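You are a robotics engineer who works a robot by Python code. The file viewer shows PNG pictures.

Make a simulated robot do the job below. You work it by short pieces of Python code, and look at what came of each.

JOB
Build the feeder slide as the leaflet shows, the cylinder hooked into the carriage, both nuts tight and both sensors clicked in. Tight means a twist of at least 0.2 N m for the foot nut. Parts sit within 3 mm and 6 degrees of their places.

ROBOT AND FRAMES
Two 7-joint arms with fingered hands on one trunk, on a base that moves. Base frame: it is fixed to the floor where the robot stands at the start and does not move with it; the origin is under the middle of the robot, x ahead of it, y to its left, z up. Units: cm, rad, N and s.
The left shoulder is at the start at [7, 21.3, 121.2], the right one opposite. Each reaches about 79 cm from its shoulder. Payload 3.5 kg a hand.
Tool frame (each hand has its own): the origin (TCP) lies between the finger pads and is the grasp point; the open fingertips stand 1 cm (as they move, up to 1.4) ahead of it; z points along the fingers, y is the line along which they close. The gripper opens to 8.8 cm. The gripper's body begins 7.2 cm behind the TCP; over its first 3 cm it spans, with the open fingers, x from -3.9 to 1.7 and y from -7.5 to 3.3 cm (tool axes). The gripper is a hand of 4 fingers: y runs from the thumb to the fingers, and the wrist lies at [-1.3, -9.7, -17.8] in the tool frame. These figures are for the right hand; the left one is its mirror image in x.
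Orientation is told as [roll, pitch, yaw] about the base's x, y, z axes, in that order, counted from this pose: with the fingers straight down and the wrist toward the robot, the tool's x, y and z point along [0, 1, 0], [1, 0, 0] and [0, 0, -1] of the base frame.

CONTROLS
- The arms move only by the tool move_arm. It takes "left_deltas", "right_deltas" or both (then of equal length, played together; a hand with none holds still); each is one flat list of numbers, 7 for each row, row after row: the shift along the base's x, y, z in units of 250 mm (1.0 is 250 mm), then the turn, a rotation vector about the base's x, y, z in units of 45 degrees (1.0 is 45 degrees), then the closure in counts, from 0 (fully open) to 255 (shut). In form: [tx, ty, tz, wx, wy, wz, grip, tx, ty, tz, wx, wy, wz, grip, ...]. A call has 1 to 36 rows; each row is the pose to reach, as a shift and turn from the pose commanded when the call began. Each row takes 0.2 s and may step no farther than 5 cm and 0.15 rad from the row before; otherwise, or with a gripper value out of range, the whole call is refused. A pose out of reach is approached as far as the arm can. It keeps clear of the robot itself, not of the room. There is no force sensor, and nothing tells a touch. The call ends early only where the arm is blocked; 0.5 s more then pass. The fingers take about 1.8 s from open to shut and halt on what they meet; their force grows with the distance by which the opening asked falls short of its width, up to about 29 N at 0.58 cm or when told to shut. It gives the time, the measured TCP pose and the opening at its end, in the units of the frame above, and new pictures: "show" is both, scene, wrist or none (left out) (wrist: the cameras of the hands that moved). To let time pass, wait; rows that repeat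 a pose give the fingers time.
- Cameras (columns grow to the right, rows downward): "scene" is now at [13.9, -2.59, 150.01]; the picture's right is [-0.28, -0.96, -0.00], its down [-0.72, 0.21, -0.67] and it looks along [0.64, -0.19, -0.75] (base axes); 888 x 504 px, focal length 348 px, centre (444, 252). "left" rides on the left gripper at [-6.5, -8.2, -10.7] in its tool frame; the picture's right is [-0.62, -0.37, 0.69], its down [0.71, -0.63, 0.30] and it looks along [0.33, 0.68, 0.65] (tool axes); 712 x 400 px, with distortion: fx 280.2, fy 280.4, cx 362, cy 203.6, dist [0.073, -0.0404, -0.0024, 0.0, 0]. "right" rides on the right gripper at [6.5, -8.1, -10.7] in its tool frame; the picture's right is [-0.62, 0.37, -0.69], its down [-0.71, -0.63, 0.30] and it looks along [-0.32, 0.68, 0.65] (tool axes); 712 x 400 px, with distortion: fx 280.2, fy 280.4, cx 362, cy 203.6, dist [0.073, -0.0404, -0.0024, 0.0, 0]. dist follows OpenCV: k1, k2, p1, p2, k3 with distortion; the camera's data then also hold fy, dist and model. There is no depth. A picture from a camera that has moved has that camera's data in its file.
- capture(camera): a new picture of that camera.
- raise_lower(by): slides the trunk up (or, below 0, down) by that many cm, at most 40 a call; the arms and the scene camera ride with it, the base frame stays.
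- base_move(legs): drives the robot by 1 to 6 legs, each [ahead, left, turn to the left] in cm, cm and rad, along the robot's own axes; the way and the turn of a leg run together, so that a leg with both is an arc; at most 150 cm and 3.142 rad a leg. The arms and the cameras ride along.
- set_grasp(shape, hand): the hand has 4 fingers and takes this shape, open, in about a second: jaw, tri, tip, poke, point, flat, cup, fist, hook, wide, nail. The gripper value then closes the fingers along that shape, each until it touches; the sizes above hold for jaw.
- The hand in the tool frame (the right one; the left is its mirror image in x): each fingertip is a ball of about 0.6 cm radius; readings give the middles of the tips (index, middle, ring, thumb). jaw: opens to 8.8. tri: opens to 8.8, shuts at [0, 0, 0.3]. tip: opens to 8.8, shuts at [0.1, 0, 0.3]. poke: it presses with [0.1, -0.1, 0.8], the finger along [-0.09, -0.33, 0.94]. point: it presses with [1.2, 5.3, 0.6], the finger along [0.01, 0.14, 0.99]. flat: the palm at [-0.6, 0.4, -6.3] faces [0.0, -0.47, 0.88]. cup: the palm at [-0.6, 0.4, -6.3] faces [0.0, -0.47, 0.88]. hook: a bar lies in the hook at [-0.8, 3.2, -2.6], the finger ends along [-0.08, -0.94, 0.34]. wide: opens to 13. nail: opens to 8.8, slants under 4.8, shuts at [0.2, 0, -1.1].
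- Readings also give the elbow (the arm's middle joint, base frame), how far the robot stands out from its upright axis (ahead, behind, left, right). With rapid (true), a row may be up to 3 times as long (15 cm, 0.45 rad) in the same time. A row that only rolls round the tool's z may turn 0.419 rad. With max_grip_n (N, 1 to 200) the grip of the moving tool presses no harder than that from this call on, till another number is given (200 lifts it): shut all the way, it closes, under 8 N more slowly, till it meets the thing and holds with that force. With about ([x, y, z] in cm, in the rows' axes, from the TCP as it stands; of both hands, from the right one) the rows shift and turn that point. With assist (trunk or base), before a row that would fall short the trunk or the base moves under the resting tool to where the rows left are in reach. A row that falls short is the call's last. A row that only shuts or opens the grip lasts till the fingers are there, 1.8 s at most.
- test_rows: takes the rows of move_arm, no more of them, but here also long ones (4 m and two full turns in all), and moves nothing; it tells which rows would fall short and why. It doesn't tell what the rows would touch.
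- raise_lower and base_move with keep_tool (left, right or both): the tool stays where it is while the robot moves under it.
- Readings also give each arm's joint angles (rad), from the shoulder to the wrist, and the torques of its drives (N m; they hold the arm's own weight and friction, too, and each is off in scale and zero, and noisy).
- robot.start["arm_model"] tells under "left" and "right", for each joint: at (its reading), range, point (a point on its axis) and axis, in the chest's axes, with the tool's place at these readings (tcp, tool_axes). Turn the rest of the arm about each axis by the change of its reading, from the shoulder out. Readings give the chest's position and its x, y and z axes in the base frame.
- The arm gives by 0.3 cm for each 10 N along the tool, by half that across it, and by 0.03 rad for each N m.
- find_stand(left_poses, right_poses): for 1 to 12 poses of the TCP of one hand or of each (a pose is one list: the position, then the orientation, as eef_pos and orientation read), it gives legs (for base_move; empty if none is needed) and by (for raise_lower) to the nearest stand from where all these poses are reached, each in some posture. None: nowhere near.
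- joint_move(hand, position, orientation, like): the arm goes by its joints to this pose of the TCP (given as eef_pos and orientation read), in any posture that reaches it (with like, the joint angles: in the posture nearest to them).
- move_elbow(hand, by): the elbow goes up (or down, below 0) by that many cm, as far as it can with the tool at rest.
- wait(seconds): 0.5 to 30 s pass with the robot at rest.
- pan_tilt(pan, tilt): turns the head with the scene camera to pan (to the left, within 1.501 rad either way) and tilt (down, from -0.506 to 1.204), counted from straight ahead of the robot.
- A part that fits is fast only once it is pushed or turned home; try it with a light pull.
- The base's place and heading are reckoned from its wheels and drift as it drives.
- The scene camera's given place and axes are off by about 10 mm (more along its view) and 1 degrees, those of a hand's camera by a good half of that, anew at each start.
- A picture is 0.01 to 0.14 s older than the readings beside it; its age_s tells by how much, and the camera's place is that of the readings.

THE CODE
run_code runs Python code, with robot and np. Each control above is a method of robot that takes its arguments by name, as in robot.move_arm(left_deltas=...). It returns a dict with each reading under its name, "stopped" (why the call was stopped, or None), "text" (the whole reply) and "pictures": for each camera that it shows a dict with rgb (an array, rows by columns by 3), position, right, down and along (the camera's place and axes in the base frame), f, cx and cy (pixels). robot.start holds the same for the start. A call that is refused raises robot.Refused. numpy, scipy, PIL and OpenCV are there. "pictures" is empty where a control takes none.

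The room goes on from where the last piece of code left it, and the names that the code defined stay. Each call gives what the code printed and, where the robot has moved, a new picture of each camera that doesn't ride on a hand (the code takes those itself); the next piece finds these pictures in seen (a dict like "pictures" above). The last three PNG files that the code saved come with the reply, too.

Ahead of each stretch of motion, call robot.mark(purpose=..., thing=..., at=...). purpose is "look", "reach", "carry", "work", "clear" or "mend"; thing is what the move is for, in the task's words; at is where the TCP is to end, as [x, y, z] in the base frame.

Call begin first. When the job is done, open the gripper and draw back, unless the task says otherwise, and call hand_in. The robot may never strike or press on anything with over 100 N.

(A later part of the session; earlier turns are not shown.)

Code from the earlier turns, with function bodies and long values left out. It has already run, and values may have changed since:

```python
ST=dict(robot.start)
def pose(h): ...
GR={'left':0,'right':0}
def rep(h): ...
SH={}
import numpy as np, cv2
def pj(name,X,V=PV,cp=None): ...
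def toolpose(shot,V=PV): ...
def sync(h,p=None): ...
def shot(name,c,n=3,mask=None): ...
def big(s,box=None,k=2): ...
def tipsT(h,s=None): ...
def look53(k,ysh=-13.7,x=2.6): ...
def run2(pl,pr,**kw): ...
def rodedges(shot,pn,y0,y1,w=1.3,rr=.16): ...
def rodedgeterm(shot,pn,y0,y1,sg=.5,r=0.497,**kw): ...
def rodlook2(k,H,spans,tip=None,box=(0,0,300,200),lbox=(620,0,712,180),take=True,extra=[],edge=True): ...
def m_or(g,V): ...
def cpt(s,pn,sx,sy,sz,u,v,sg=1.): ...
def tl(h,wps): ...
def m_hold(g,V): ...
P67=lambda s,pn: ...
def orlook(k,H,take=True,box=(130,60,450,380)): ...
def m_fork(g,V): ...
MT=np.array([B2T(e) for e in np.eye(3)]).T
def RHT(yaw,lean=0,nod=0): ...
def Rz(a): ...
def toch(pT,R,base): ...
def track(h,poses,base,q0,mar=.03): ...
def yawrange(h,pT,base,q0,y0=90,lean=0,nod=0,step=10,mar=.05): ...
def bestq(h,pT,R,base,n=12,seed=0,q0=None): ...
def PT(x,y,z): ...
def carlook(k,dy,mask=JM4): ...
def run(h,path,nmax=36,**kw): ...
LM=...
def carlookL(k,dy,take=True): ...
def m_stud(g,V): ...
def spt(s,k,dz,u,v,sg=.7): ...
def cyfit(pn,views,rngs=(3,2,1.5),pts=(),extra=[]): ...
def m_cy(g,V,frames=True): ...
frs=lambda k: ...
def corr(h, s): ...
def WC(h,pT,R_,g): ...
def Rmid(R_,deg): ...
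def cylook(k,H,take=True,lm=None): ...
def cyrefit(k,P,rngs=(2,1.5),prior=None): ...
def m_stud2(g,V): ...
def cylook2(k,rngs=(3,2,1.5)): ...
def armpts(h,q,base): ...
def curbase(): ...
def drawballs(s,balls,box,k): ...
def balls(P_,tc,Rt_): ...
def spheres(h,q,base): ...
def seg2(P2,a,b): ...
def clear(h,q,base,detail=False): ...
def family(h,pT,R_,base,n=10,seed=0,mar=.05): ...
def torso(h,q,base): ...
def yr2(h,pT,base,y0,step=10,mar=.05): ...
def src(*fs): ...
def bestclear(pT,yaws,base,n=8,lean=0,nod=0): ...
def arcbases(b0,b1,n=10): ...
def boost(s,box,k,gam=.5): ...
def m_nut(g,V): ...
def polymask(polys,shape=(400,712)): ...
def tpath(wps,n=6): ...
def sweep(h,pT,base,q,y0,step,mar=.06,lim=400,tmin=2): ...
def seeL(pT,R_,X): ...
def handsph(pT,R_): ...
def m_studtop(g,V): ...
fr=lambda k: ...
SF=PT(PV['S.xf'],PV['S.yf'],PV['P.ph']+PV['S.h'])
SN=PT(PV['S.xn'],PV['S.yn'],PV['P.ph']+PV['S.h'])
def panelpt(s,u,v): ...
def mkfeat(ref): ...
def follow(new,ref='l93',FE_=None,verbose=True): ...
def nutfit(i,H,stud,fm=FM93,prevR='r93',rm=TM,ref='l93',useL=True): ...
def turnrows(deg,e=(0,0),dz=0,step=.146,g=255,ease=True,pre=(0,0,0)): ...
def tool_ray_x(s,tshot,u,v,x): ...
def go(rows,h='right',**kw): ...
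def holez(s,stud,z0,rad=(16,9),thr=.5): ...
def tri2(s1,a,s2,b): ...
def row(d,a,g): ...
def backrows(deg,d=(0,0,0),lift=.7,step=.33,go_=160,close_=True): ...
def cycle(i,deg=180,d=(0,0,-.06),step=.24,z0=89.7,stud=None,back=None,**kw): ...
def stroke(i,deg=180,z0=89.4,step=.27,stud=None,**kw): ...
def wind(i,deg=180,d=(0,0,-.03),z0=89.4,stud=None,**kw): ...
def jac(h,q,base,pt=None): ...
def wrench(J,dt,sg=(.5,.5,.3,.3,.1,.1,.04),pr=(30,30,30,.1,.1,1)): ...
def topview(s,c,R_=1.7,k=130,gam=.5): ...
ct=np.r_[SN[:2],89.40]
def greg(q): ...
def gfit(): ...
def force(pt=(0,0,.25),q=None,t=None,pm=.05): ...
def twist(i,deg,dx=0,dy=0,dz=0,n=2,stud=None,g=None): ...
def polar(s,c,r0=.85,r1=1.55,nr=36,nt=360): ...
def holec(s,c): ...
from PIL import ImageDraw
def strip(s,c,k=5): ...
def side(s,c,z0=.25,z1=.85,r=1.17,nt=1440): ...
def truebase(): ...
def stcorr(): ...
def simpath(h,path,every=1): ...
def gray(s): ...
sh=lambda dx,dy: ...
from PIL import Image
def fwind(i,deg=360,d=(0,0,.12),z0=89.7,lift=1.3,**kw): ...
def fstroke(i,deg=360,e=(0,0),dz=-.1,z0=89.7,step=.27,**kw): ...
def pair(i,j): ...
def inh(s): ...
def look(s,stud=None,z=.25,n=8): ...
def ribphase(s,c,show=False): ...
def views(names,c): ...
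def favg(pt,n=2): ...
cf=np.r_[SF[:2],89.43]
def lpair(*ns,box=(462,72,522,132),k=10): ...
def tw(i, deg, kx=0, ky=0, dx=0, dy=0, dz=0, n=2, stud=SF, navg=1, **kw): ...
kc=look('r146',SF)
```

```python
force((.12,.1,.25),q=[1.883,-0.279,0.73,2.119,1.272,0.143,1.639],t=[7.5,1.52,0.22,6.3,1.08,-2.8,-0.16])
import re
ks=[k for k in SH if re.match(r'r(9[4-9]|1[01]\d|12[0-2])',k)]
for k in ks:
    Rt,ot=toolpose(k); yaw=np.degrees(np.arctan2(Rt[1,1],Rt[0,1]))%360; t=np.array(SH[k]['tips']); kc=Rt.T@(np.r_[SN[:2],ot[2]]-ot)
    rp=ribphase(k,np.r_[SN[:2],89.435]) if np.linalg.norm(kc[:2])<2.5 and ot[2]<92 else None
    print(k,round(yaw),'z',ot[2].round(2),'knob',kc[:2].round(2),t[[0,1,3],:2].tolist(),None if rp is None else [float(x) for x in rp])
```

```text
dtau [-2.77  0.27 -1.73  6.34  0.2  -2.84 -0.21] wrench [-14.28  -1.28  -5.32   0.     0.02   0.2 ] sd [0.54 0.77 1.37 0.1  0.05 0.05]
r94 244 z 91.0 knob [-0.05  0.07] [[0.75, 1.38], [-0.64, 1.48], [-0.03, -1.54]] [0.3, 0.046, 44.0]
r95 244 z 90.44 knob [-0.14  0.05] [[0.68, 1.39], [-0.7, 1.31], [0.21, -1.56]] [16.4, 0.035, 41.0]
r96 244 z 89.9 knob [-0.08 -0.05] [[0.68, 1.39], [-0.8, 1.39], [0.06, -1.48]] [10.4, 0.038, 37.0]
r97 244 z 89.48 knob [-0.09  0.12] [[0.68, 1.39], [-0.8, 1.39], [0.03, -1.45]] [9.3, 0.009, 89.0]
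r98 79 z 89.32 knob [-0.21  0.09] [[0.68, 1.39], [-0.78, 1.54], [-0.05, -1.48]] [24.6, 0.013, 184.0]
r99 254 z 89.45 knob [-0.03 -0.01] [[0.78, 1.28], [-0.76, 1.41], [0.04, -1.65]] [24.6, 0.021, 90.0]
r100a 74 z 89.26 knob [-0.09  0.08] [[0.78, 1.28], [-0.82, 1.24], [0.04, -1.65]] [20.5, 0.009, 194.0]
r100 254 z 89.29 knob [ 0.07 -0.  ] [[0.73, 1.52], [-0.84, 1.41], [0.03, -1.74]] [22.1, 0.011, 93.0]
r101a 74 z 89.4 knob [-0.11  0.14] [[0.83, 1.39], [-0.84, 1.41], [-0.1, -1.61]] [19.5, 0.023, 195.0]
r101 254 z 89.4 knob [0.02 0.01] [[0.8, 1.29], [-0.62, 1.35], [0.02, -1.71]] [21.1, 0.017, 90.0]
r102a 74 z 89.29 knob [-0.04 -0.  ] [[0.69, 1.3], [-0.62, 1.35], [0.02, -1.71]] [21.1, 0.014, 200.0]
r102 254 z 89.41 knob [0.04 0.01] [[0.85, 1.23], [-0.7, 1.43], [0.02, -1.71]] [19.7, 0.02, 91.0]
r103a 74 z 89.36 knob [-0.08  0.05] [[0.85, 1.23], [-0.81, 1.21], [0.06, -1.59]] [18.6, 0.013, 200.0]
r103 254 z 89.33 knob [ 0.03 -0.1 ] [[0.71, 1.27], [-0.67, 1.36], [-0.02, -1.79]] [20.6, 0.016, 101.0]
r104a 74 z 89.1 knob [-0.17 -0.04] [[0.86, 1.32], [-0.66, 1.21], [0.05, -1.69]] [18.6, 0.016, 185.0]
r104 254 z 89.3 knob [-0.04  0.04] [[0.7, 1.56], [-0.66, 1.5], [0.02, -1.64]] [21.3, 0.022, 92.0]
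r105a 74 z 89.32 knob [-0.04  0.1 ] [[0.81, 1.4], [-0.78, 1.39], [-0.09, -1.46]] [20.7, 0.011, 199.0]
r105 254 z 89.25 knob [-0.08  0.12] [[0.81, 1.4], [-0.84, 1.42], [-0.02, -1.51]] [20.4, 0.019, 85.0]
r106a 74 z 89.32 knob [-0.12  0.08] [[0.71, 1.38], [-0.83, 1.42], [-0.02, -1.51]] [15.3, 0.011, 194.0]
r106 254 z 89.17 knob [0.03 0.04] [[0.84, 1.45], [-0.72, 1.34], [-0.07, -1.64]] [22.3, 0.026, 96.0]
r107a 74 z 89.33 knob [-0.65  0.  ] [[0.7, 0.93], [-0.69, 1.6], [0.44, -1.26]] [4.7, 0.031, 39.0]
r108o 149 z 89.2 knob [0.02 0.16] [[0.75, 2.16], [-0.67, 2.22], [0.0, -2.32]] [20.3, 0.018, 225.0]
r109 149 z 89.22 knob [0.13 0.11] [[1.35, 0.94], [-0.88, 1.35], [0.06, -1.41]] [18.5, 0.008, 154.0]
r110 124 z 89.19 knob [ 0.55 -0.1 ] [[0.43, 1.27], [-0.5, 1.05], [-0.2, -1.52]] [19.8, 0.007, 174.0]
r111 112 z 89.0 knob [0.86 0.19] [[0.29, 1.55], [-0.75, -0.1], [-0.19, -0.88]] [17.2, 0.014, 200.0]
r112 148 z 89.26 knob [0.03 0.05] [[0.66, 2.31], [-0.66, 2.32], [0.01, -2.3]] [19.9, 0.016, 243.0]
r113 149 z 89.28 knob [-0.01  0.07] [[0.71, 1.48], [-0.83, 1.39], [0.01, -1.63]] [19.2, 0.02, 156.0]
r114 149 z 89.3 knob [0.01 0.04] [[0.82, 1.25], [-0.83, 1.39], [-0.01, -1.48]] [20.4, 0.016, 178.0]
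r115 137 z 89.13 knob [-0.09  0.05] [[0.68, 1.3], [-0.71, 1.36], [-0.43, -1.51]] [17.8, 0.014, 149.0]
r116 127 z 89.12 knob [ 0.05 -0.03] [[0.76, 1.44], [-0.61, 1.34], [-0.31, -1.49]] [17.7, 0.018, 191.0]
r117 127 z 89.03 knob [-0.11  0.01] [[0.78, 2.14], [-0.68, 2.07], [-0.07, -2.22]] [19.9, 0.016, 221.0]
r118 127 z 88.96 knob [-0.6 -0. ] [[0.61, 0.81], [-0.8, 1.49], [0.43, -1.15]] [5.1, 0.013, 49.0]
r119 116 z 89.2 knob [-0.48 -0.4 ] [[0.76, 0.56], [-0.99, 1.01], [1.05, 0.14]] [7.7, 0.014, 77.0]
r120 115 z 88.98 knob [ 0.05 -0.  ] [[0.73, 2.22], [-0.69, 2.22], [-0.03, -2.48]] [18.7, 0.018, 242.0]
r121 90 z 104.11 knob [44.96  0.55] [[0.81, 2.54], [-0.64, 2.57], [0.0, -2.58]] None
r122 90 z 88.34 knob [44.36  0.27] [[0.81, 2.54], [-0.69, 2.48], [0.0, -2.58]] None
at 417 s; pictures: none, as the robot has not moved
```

```python
def regrip(i,deg,d,unload,stud,lift=1.0,g=160,step=.3):
    R0_=MT@pose('right')[1]; u=R0_[:,0]*unload; a=np.radians(deg); d=np.array(d,float); up=d+[0,0,lift]
    rows=(row(u,0,255) if unload else [])+row(u,0,g)
    if abs(deg)>25:
        mid=a-.13-.14-.04; n=int(np.ceil(mid/step)); rows+=row(u*.6+d*.4+[0,0,lift],.13,g)+row(up,.26,g)
        for k in range(1,n+1): rows+=row(up,.26+(mid-.13)*k/n,g)
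        rows+=row(d+[0,0,lift*.3],a-.04,g)+row(d,a,g)
    else:
        n=max(2,int(np.ceil(abs(a)/.12)))
        for k in range(1,n+1): rows+=row(u+(d-u)*k/n,a*k/n,g)
    go(rows); kc=look(f'r{i}',stud); force(kc); print('rib',ribphase(f'r{i}',np.r_[stud[:2],89.43]),ST['right_fingertips']); return kc
kc=regrip(147,85,(-.55,.79,0),.4,SF); views(['r141','r146','r147'],cf)
```

```text
right T [72.19 31.9  89.28] rpy(deg) [-0.5  0.  92.6] w 3.46 q [1.967, 0.323, 0.281, 2.349, -0.119, 0.836, -0.913] elbowT [ 88.  21. 133.] tau [10.45, -0.32, 1.78, 1.53, -0.52, 0.26, 0.02] t 420.5
r147 shift [-5.5 -0.5] [0.17 0.05 0.09] [ 0.0018  0.0002 -0.0043]
knob in hand [-0.36 -0.04  0.25] tcp z 89.24
dtau [-0.29  0.47 -0.06  0.6  -0.07  0.01 -0.03] wrench [ 0.03 -1.07 -2.   -0.02 -0.   -0.03] sd [0.49 1.29 2.27 0.1  0.05 0.05]
rib (np.float64(21.1), np.float64(0.02), 217) [[0.66, 2.22, 0.35], [-0.76, 2.13, 0.19], [-2.07, -0.63, -4.68], [0.16, -2.42, 0.12]]
at 421 s; pictures: scene, a.png
```

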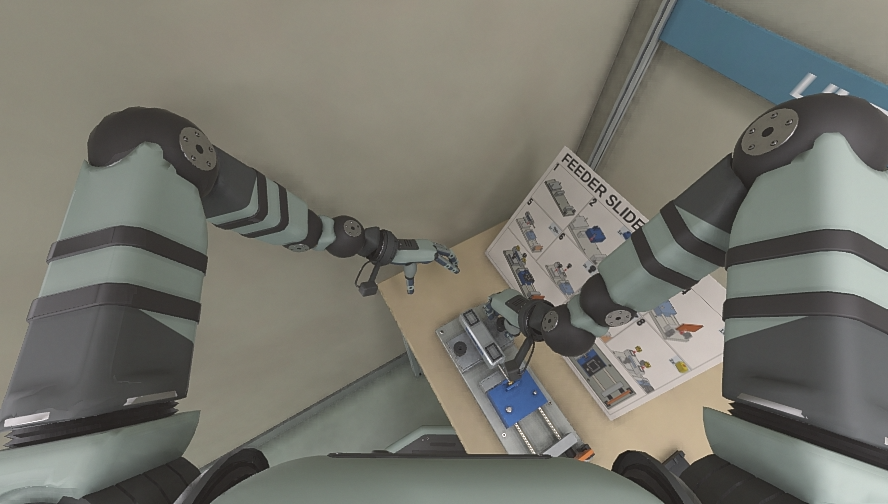

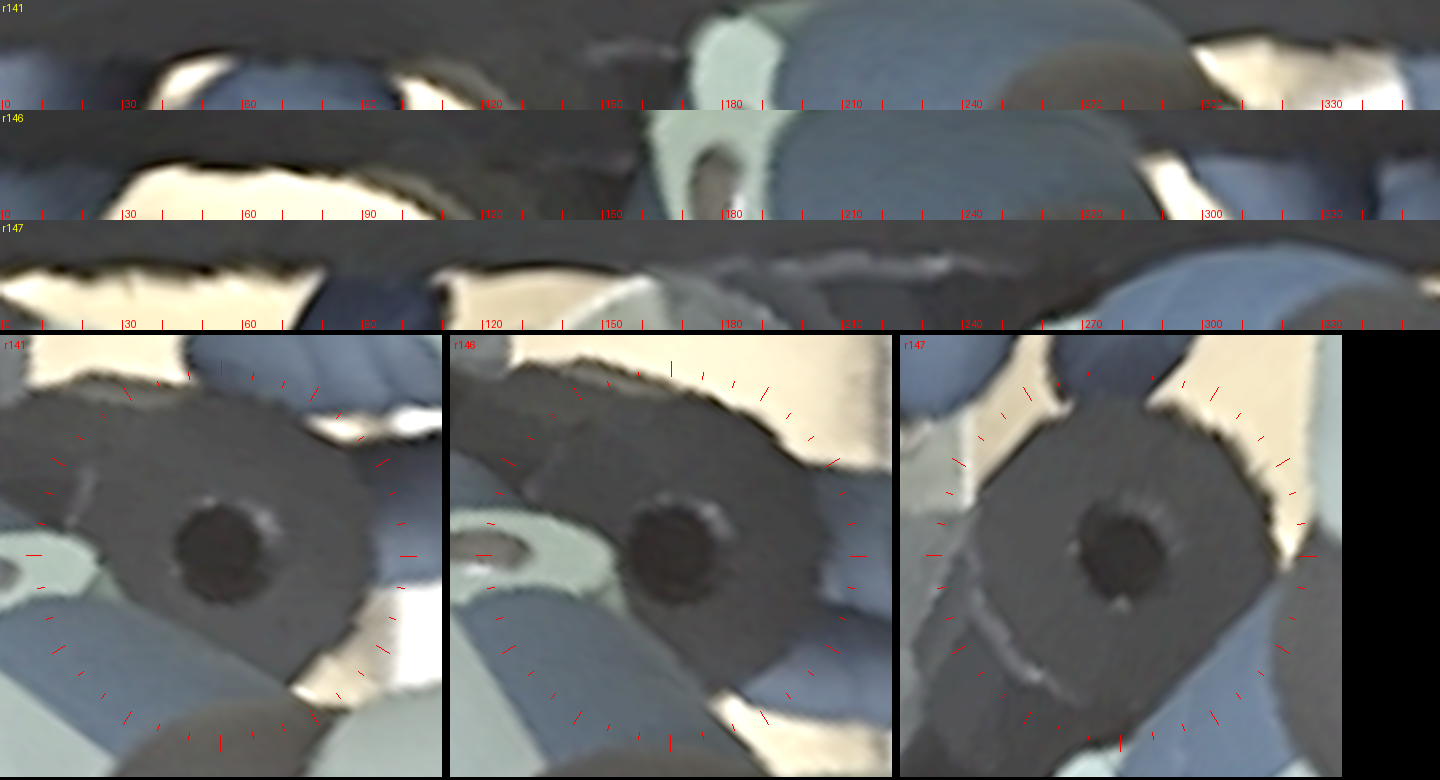

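```python
def sq(i,N,stud,n=2,d=None):
    go((row(d,0,GR['right']) if d is not None else [])+row(d if d is not None else (0,0,0),0,255)*n,max_grip_n=N); print(ST['right_fingertips'],ST['right_gripper_width'])
    kc=look(f'r{i}',stud); force(kc); print('rib',ribphase(f'r{i}',np.r_[stud[:2],89.43])); return kc
def push(i,dx,stud,deg=0,kx=0,dy=0,n=2,**kw):
    R0_=MT@pose('right')[1]; e=R0_[:,0]*kx; R_=Rz(np.radians(-deg/2))@R0_; d=R_[:,0]*dx+R_[:,1]*dy
    go(sum([row(d*k/n+(np.eye(3)-Rz(-np.radians(deg)*k/n))@e,-np.radians(deg)*k/n,255) for k in range(1,n+1)],[]),**kw); print(ST['right_fingertips'],ST['right_gripper_width'])
    kc=look(f'r{i}',stud); force(kc); print('rib',ribphase(f'r{i}',np.r_[stud[:2],89.43])); return kc
sq(148,10,SF); push(149,-.45,SF); views(['r147','r148','r149'],cf)
```

```text
right T [72.18 31.89 89.26] rpy(deg) [-0.4  0.1 92.6] w 1.88 q [1.965, 0.323, 0.281, 2.349, -0.119, 0.836, -0.911] elbowT [ 88.  21. 133.] tau [10.78, -0.87, 1.78, 1.68, -0.29, 0.46, 0.01] t 422.0
[[0.78, 1.07, 0.36], [-0.73, 1.45, 0.31], [-2.09, -0.56, -4.96], [0.03, -1.68, 0.21]] 1.88
r148 shift [-5.   0.5] [0.12 0.06 0.09] [ 0.0015  0.0006 -0.0045]
knob in hand [-0.41 -0.04  0.25] tcp z 89.22
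dtau [ 0.05 -0.08 -0.05  0.74  0.16  0.21 -0.04] wrench [-1.06 -1.96 -3.4  -0.02 -0.01 -0.01] sd [0.48 1.29 2.27 0.1  0.05 0.05]
rib (np.float64(12.7), np.float64(0.001), 125)
right T [72.45 31.8  89.33] rpy(deg) [-0.1  0.  92.6] w 1.74 q [1.967, 0.337, 0.272, 2.346, -0.134, 0.82, -0.934] elbowT [ 88.  20. 133.] tau [11.64, 0.34, 0.19, -1.37, 0.43, 1.43, -0.17] t 422.9
[[0.78, 1.07, 0.36], [-0.76, 1.47, 0.28], [-2.07, -0.53, -5.45], [0.01, -1.63, 0.22]] 1.74
r149 shift [-3.5  5. ] [-0.05  0.13  0.11] [ 0.0032  0.0021 -0.0015]
knob in hand [-0.32 -0.03  0.25] tcp z 89.31
dtau [ 0.91  1.19 -1.65 -2.31  0.89  1.19 -0.22] wrench [-6.53  1.07  0.67 -0.01 -0.01 -0.02] sd [0.49 1.31 2.29 0.1  0.05 0.05]
rib (np.float64(17.4), np.float64(0.01), 145)
at 423 s; pictures: scene, a.png
```

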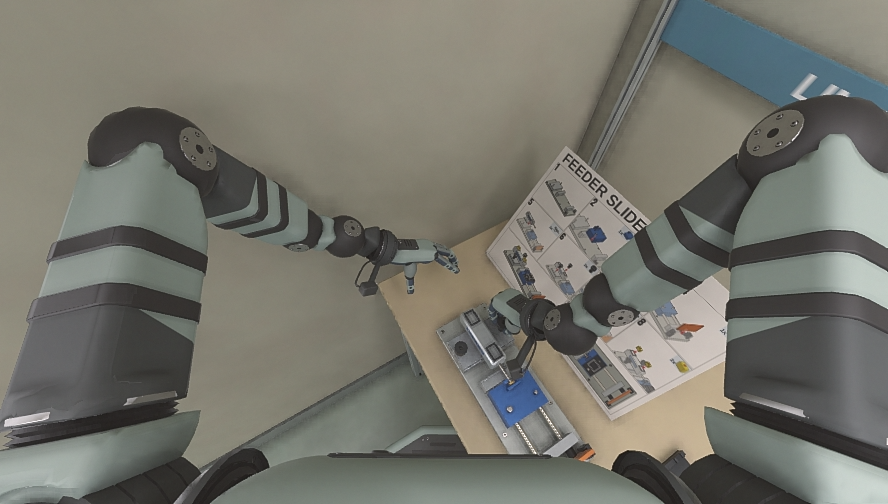

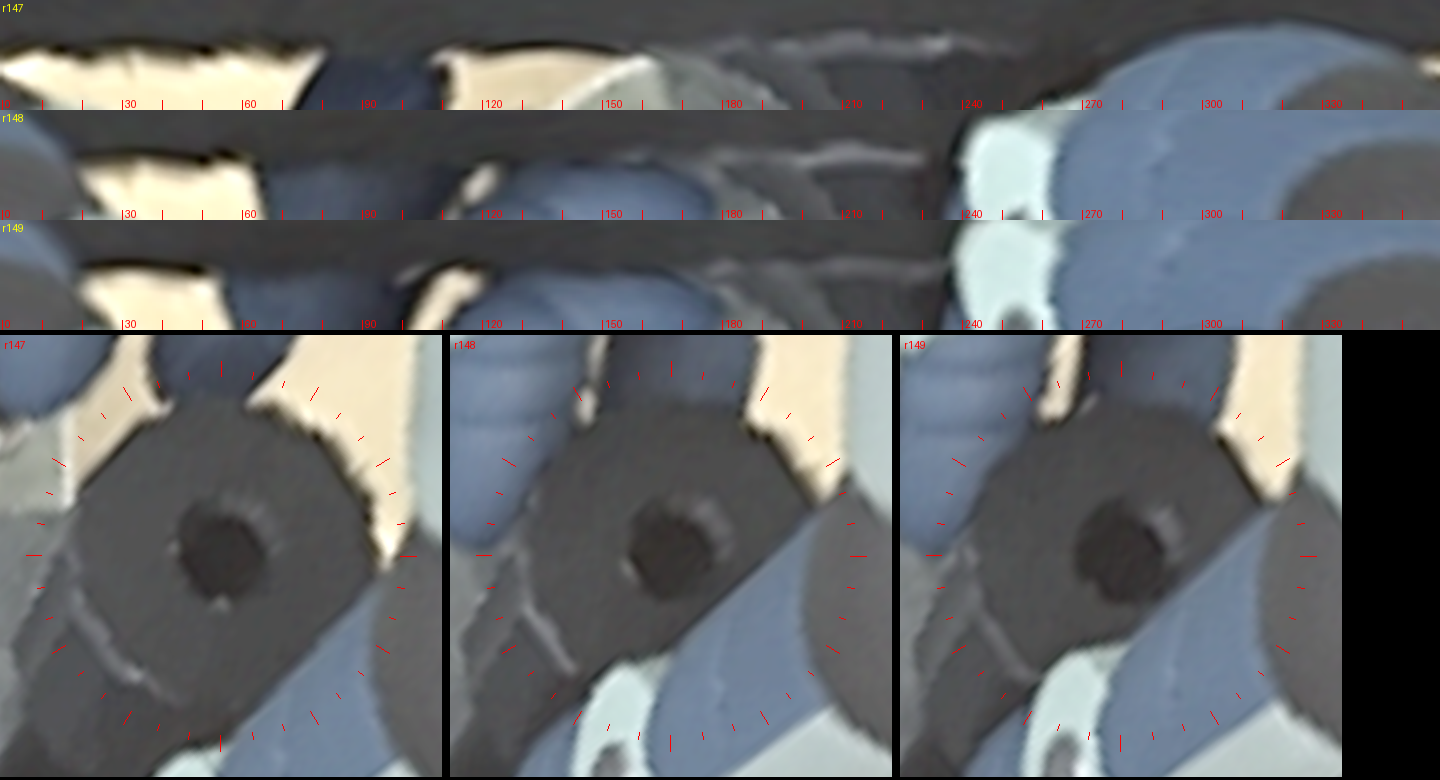

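```python
push(150,-.45,SF,n=3,max_grip_n=18); views(['r147','r149','r150'],cf)
def sides(names,c,rng=(150,290)):
    W=Image.new('RGB',(1400,200*len(names))); d=ImageDraw.Draw(W)
    for j,s in enumerate(names):
        cc=holec(s,c) ; t=np.radians(np.linspace(rng[0],rng[1],1400)); z=np.linspace(-.25,1.15,200); T_,Z_=np.meshgrid(t,z); r=1.19+np.minimum(Z_,0); Z_=np.maximum(Z_,0)
        uv=pj(s,np.c_[cc[0]+(r*np.cos(T_)).ravel(),cc[1]+(r*np.sin(T_)).ravel(),cc[2]-Z_.ravel()]).astype(np.float32)
        a=cv2.remap(SH[s]['rgb'].astype(np.float32).mean(2),uv[:,0].reshape(T_.shape),uv[:,1].reshape(T_.shape),cv2.INTER_CUBIC); ref=np.median(a[:15]); a=np.clip((a/ref-.5)/1.3,0,1)*255
        W.paste(Image.fromarray(a.astype(np.uint8)),(0,200*j)); d.text((2,200*j+2),s+' '+str((cc-c).round(2)),fill=(255,255,0))
        for x in range(rng[0],rng[1],10): X=(x-rng[0])*1400/(rng[1]-rng[0]); d.line([X,200*j+188,X,200*j+200],fill=(255,0,0)); d.text((X+3,200*j+188),str(x),fill=(255,0,0))
    W.save('b.png')
sides(['r138','r147','r148','r149','r150'],cf)
```

```text
right T [72.52 31.86 89.34] rpy(deg) [ 0.1  0.1 92.7] w 1.52 q [1.967, 0.349, 0.264, 2.34, -0.148, 0.806, -0.951] elbowT [ 88.  20. 133.] tau [13.6, 0.92, -1.28, -3.69, 1.14, 2.35, -0.38] t 423.8
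[[0.9, 1.09, 0.34], [-0.72, 1.5, 0.27], [-2.17, -0.41, -5.47], [0.15, -1.51, 0.18]] 1.52
r150 shift [-1.5  1.5] [ 0.    0.05 -0.  ] [ 0.0004  0.0003 -0.0022]
knob in hand [-0.2   0.01  0.25] tcp z 89.21
dtau [ 2.85  1.82 -3.12 -4.61  1.61  2.12 -0.43] wrench [-12.16   1.62   0.24   0.01  -0.    -0.09] sd [0.49 1.32 2.31 0.1  0.05 0.05]
rib (np.float64(18.5), np.float64(0.01), 136)
at 424 s; pictures: scene, a.png, b.png
```

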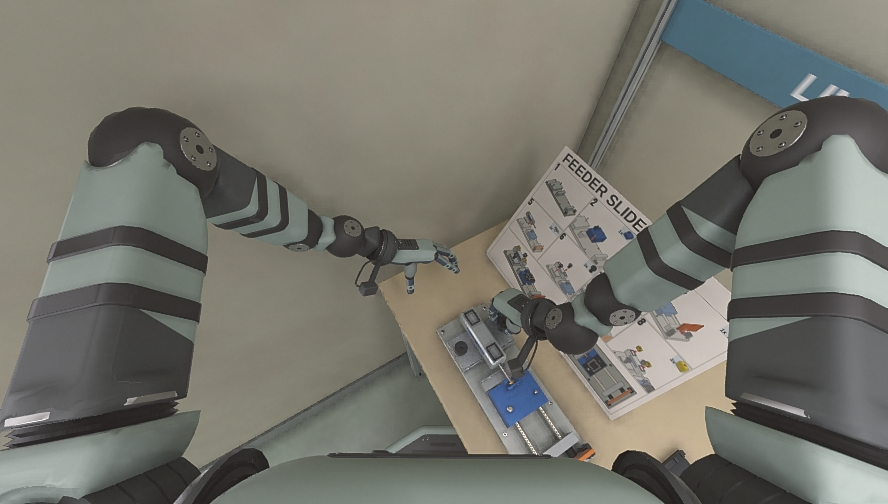

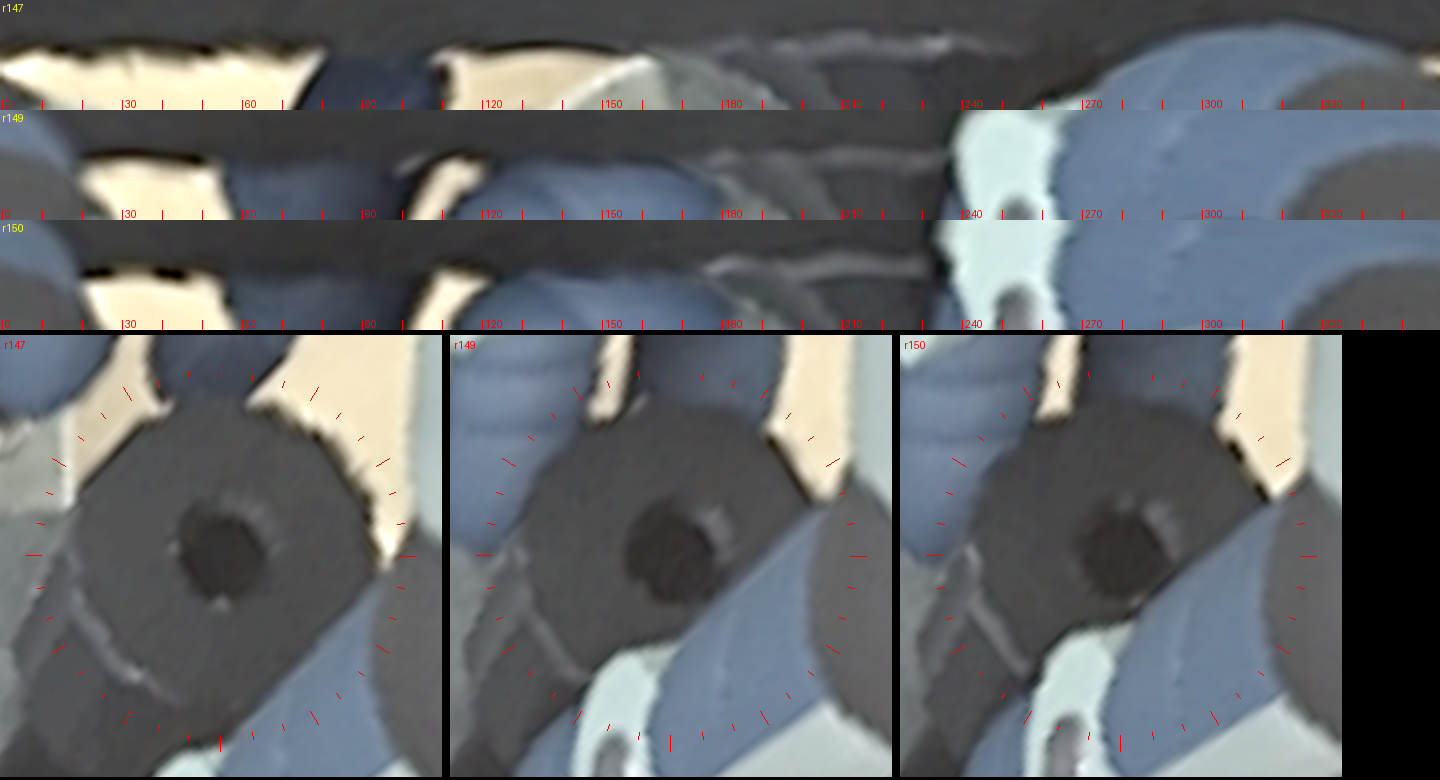

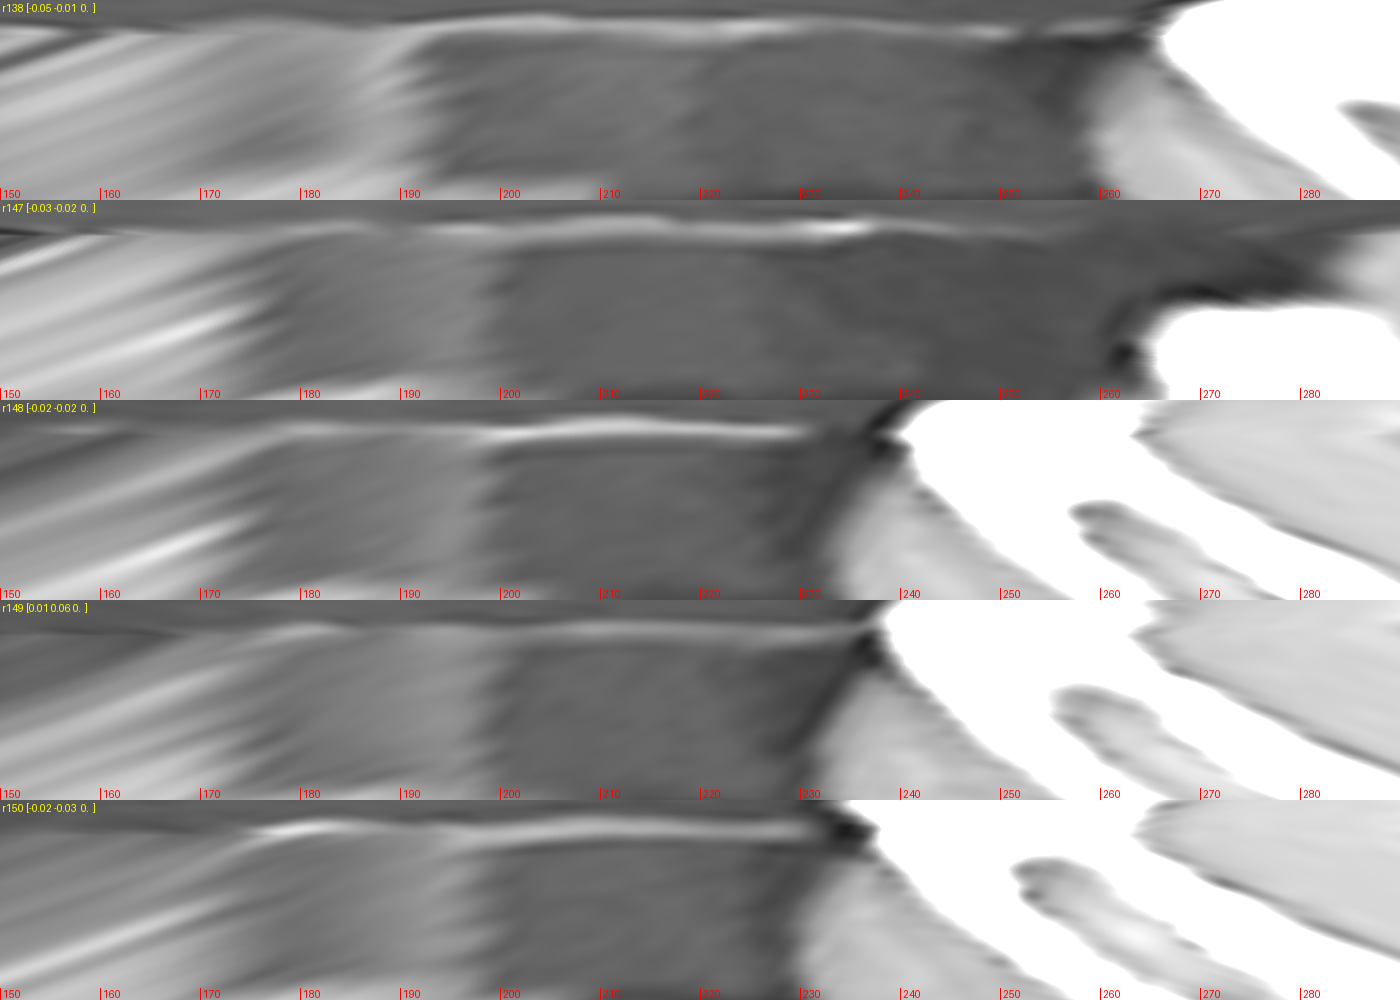

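```python
sides(['r139','r140','r141','r142','r143','r144','r145','r146'],cf,rng=(70,230))
shot('l150','left',8,mask=LM); boost('l150',(450,50,540,140),8,.6).save('a.png')
```

```text
at 424 s; pictures: b.png, a.png
```

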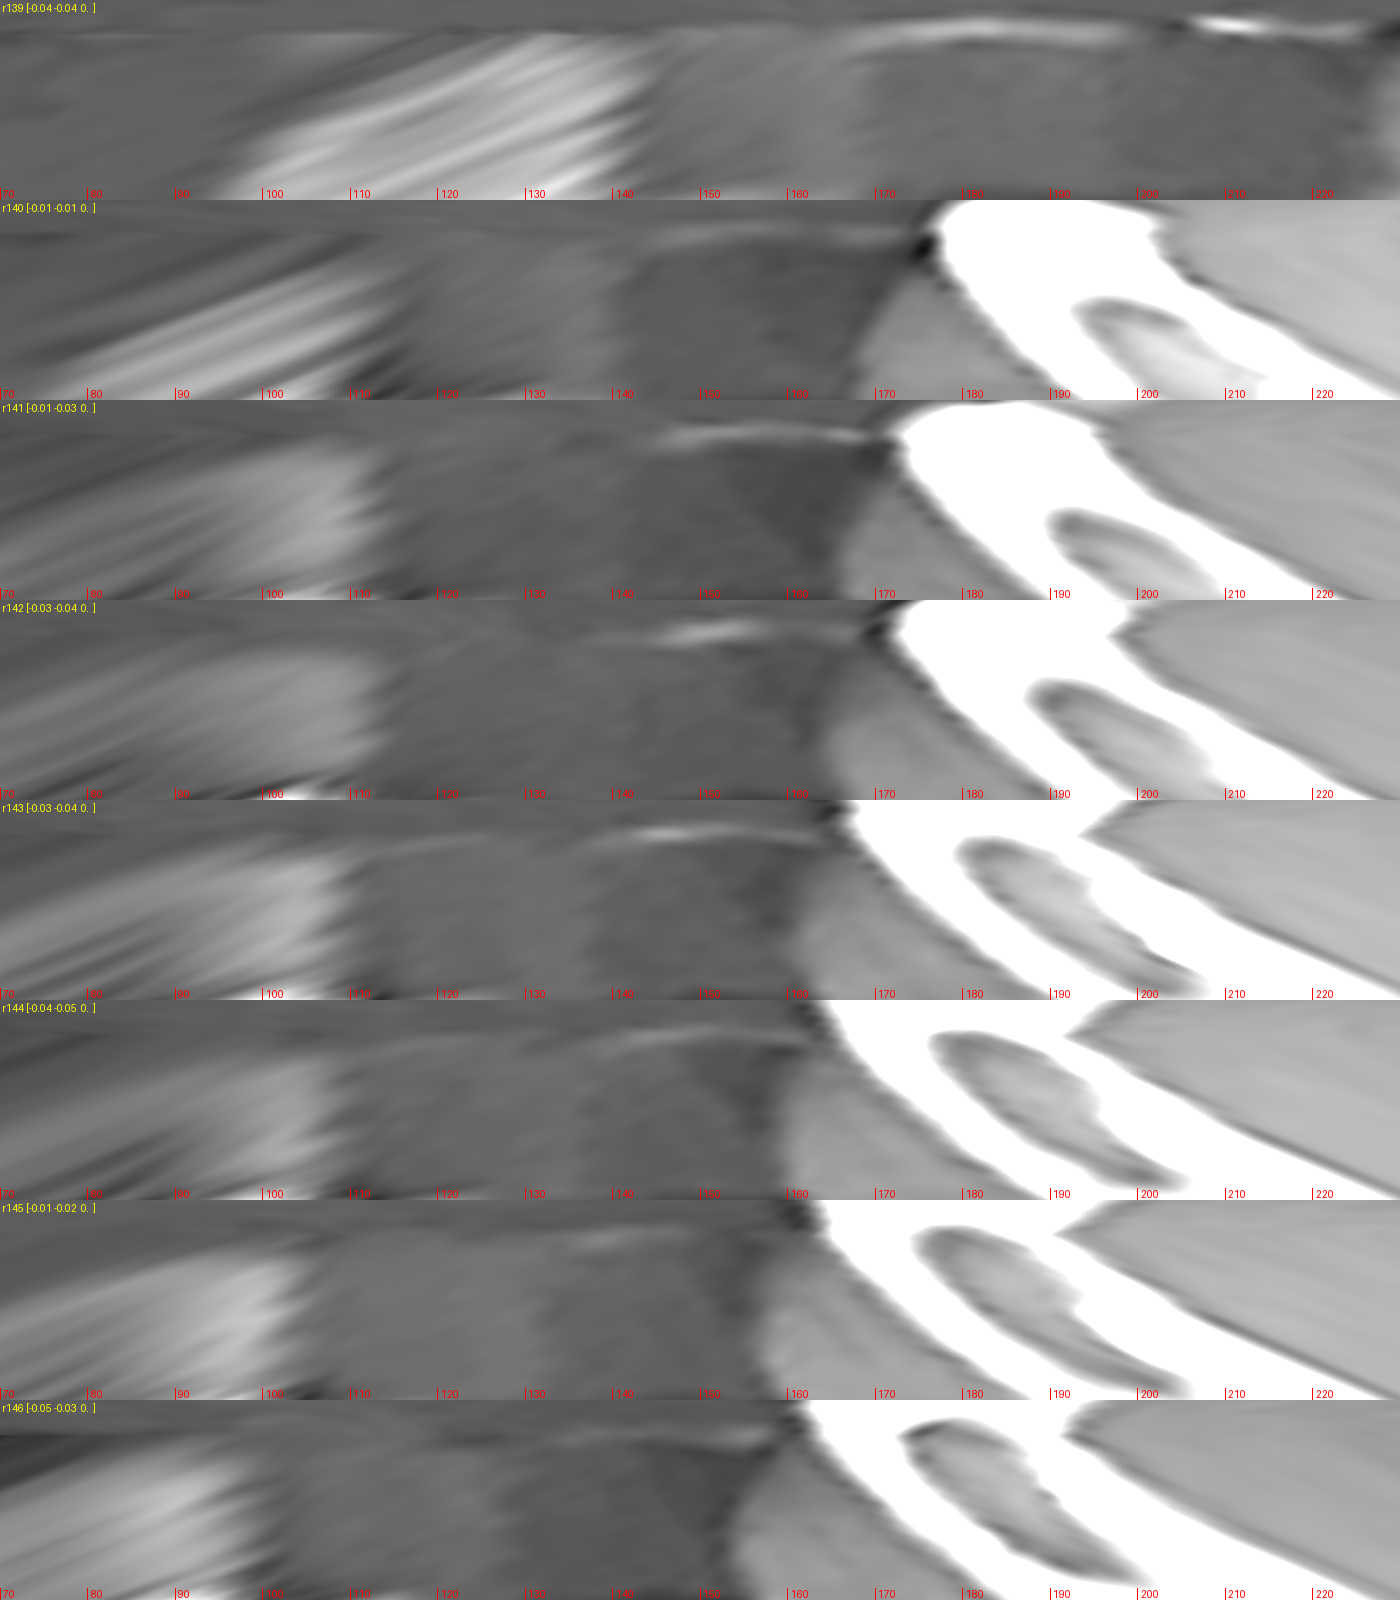

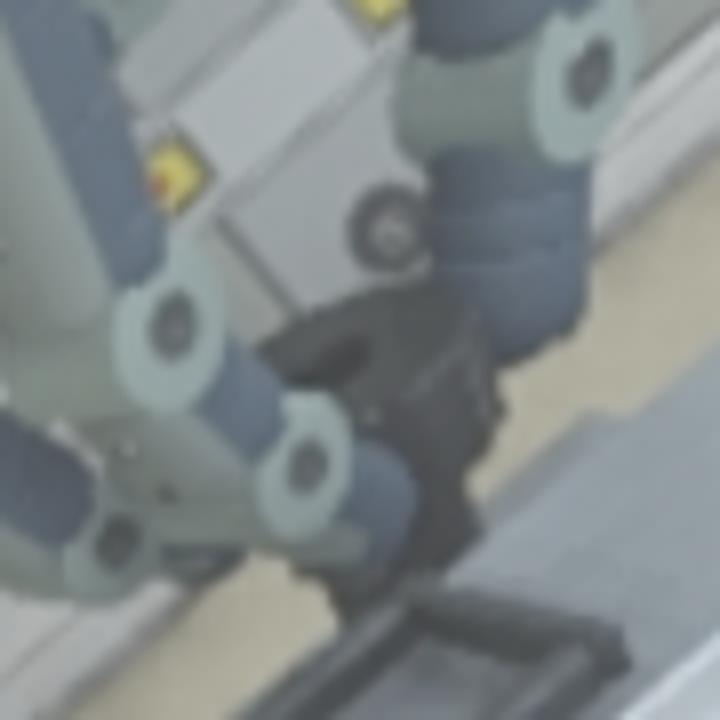

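```python
push(151,-.5,SF,n=3,max_grip_n=200); sides(['r147','r150','r151'],cf); views(['r147','r150','r151'],cf)
```

```text
right T [73.05 31.9  89.11] rpy(deg) [ 0.1 -0.1 92.7] w 1.35 q [1.97, 0.367, 0.251, 2.335, -0.168, 0.794, -0.979] elbowT [ 89.  20. 133.] tau [12.88, 0.23, -1.41, -2.72, 1.23, 2.53, -0.38] t 424.8
[[0.03, 1.38, 0.39], [-0.81, 1.04, 0.18], [-2.11, -0.28, -5.55], [1.48, -1.17, 0.06]] 1.35
r151 shift [-5.  4.] [0.   0.12 0.24] [ 0.0007 -0.0009 -0.0011]
knob in hand [ 0.34 -0.08  0.25] tcp z 89.22
dtau [ 2.13  1.21 -3.25 -3.62  1.72  2.3  -0.43] wrench [-12.72  -0.12  -1.51  -0.02  -0.02  -0.04] sd [0.53 1.33 2.35 0.1  0.05 0.05]
rib (np.float64(16.9), np.float64(0.014), 50)
at 425 s; pictures: scene, b.png, a.png
```

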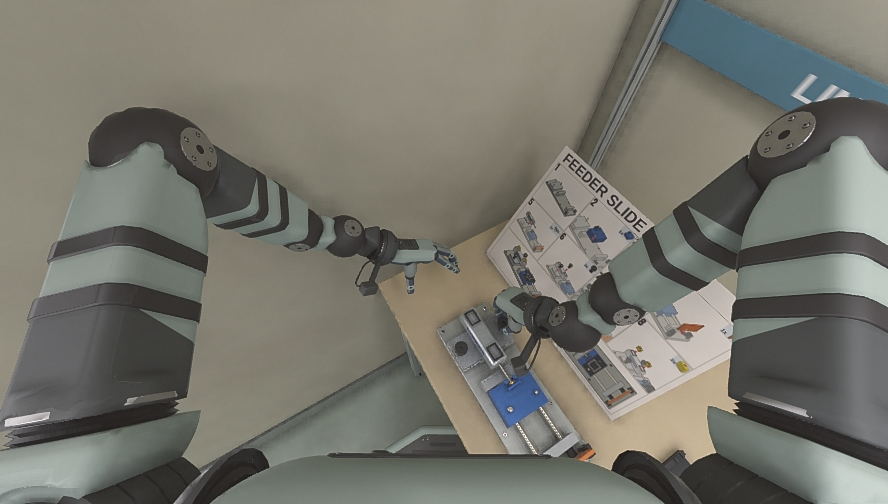

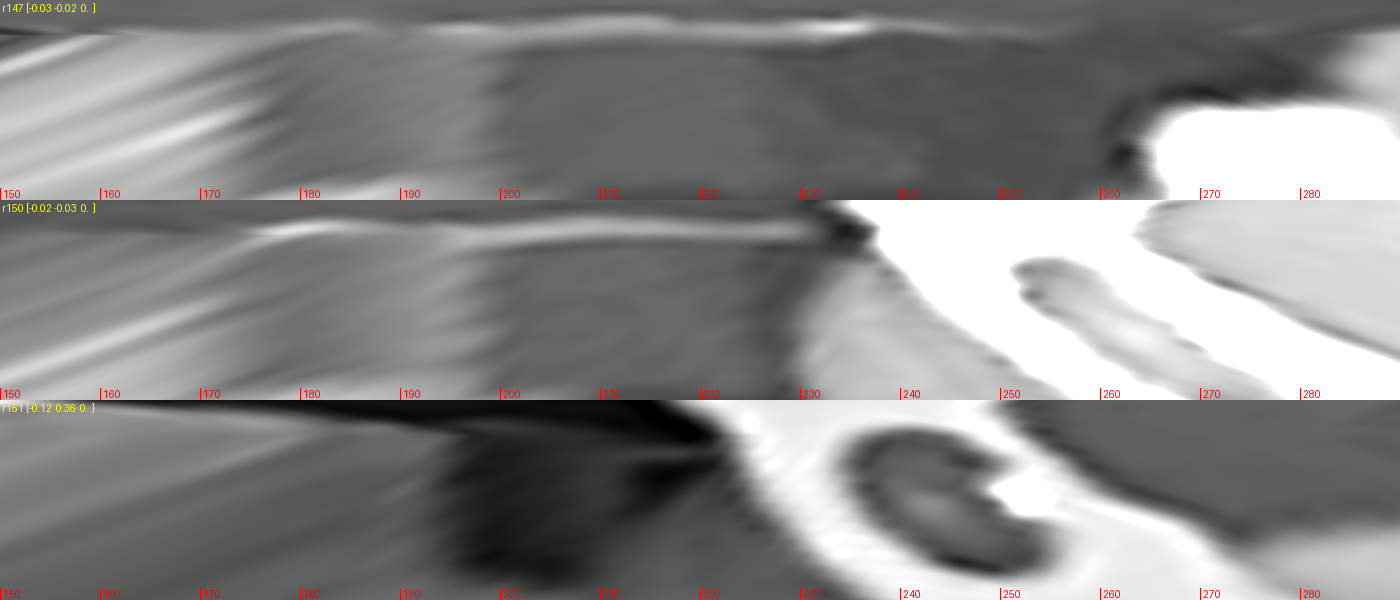

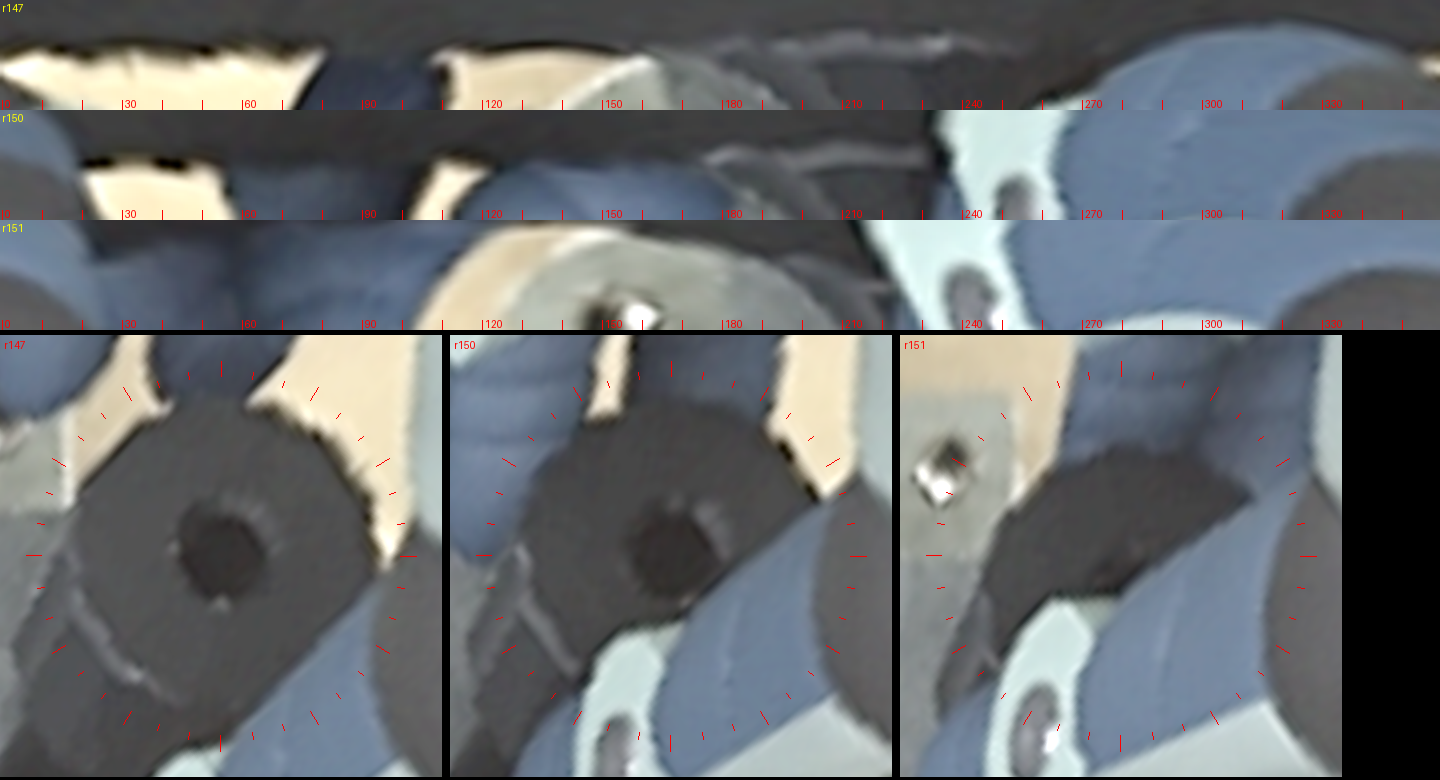

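```python
R0_=MT@pose('right')[1]; xh=R0_[:,0]
go(row(xh*.3,0,215)+row(xh*.6,0,160)+row(xh*.95,0,160)+row(xh*.95,0,160)); kc=look('r152',SF); print(ST['right_fingertips'],ribphase('r152',cf))
sides(['r139','r147','r150','r152'],cf); views(['r147','r152'],cf)
def harm(s,c):
    c=holec(s,c); nt=360; a=np.sqrt(np.clip(polar(s,c,1.0,1.45,46,nt).mean(2),1,255)); r=np.linspace(1.0,1.45,46)
    from scipy.ndimage import gaussian_filter, gaussian_filter1d as gf
    g=np.gradient(gaussian_filter(a,(1.5,1.0),mode=('nearest','wrap')),axis=0); i=np.argmax(g[5:38],0)+5; m=g[i,np.arange(nt)]
    re=np.array([ (lambda w,rr:(w*rr).sum()/max(w.sum(),1e-9))(np.clip(g[max(i[k]-5,0):i[k]+6,k],0,None)**2,r[max(i[k]-5,0):i[k]+6]) for k in range(nt)])
    t=np.radians(np.arange(nt)); w=np.clip(m/0.12,0,1)**2*((re>1.08)&(re<1.34))
    for it in range(3):
        tr=gf(re*w,14,mode='wrap')/np.maximum(gf(w,14,mode='wrap'),1e-6); d=re-tr; w=w*(abs(d)<.075)
    return {k:round(2*abs((w*d*np.exp(1j*k*t)).sum()/w.sum()),3) for k in range(10,18)}
for s,c in (('r112',ct),('r120',ct),('r147',cf),('r152',cf)): print(s,{k:float(v) for k,v in harm(s,c).items()})
```

```text
right T [72.72 32.08 89.19] rpy(deg) [-0.3 -0.1 92.4] w 3.43 q [1.969, 0.34, 0.267, 2.344, -0.136, 0.82, -0.937] elbowT [ 88.  20. 133.] tau [11.25, -0.95, 2.05, 1.24, -0.45, 0.28, 0.05] t 426.2
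r152 shift [-5.  2.] [0.09 0.09 0.16] [ 0.0044 -0.0002 -0.0035]
knob in hand [ 0.11 -0.25  0.25] tcp z 89.22
[[0.63, 2.25, 0.32], [-0.67, 2.29, 0.23], [-2.06, -0.54, -4.8], [0.21, -2.21, 0.13]] (np.float64(18.3), np.float64(0.017), 261)
r112 {10: 0.013, 11: 0.009, 12: 0.006, 13: 0.007, 14: 0.017, 15: 0.008, 16: 0.003, 17: 0.006}
r120 {10: 0.009, 11: 0.013, 12: 0.008, 13: 0.008, 14: 0.018, 15: 0.01, 16: 0.005, 17: 0.005}
r147 {10: 0.004, 11: 0.008, 12: 0.007, 13: 0.007, 14: 0.02, 15: 0.013, 16: 0.007, 17: 0.006}
r152 {10: 0.005, 11: 0.003, 12: 0.008, 13: 0.007, 14: 0.017, 15: 0.005, 16: 0.001, 17: 0.003}
at 426 s; pictures: scene, b.png, a.png
```

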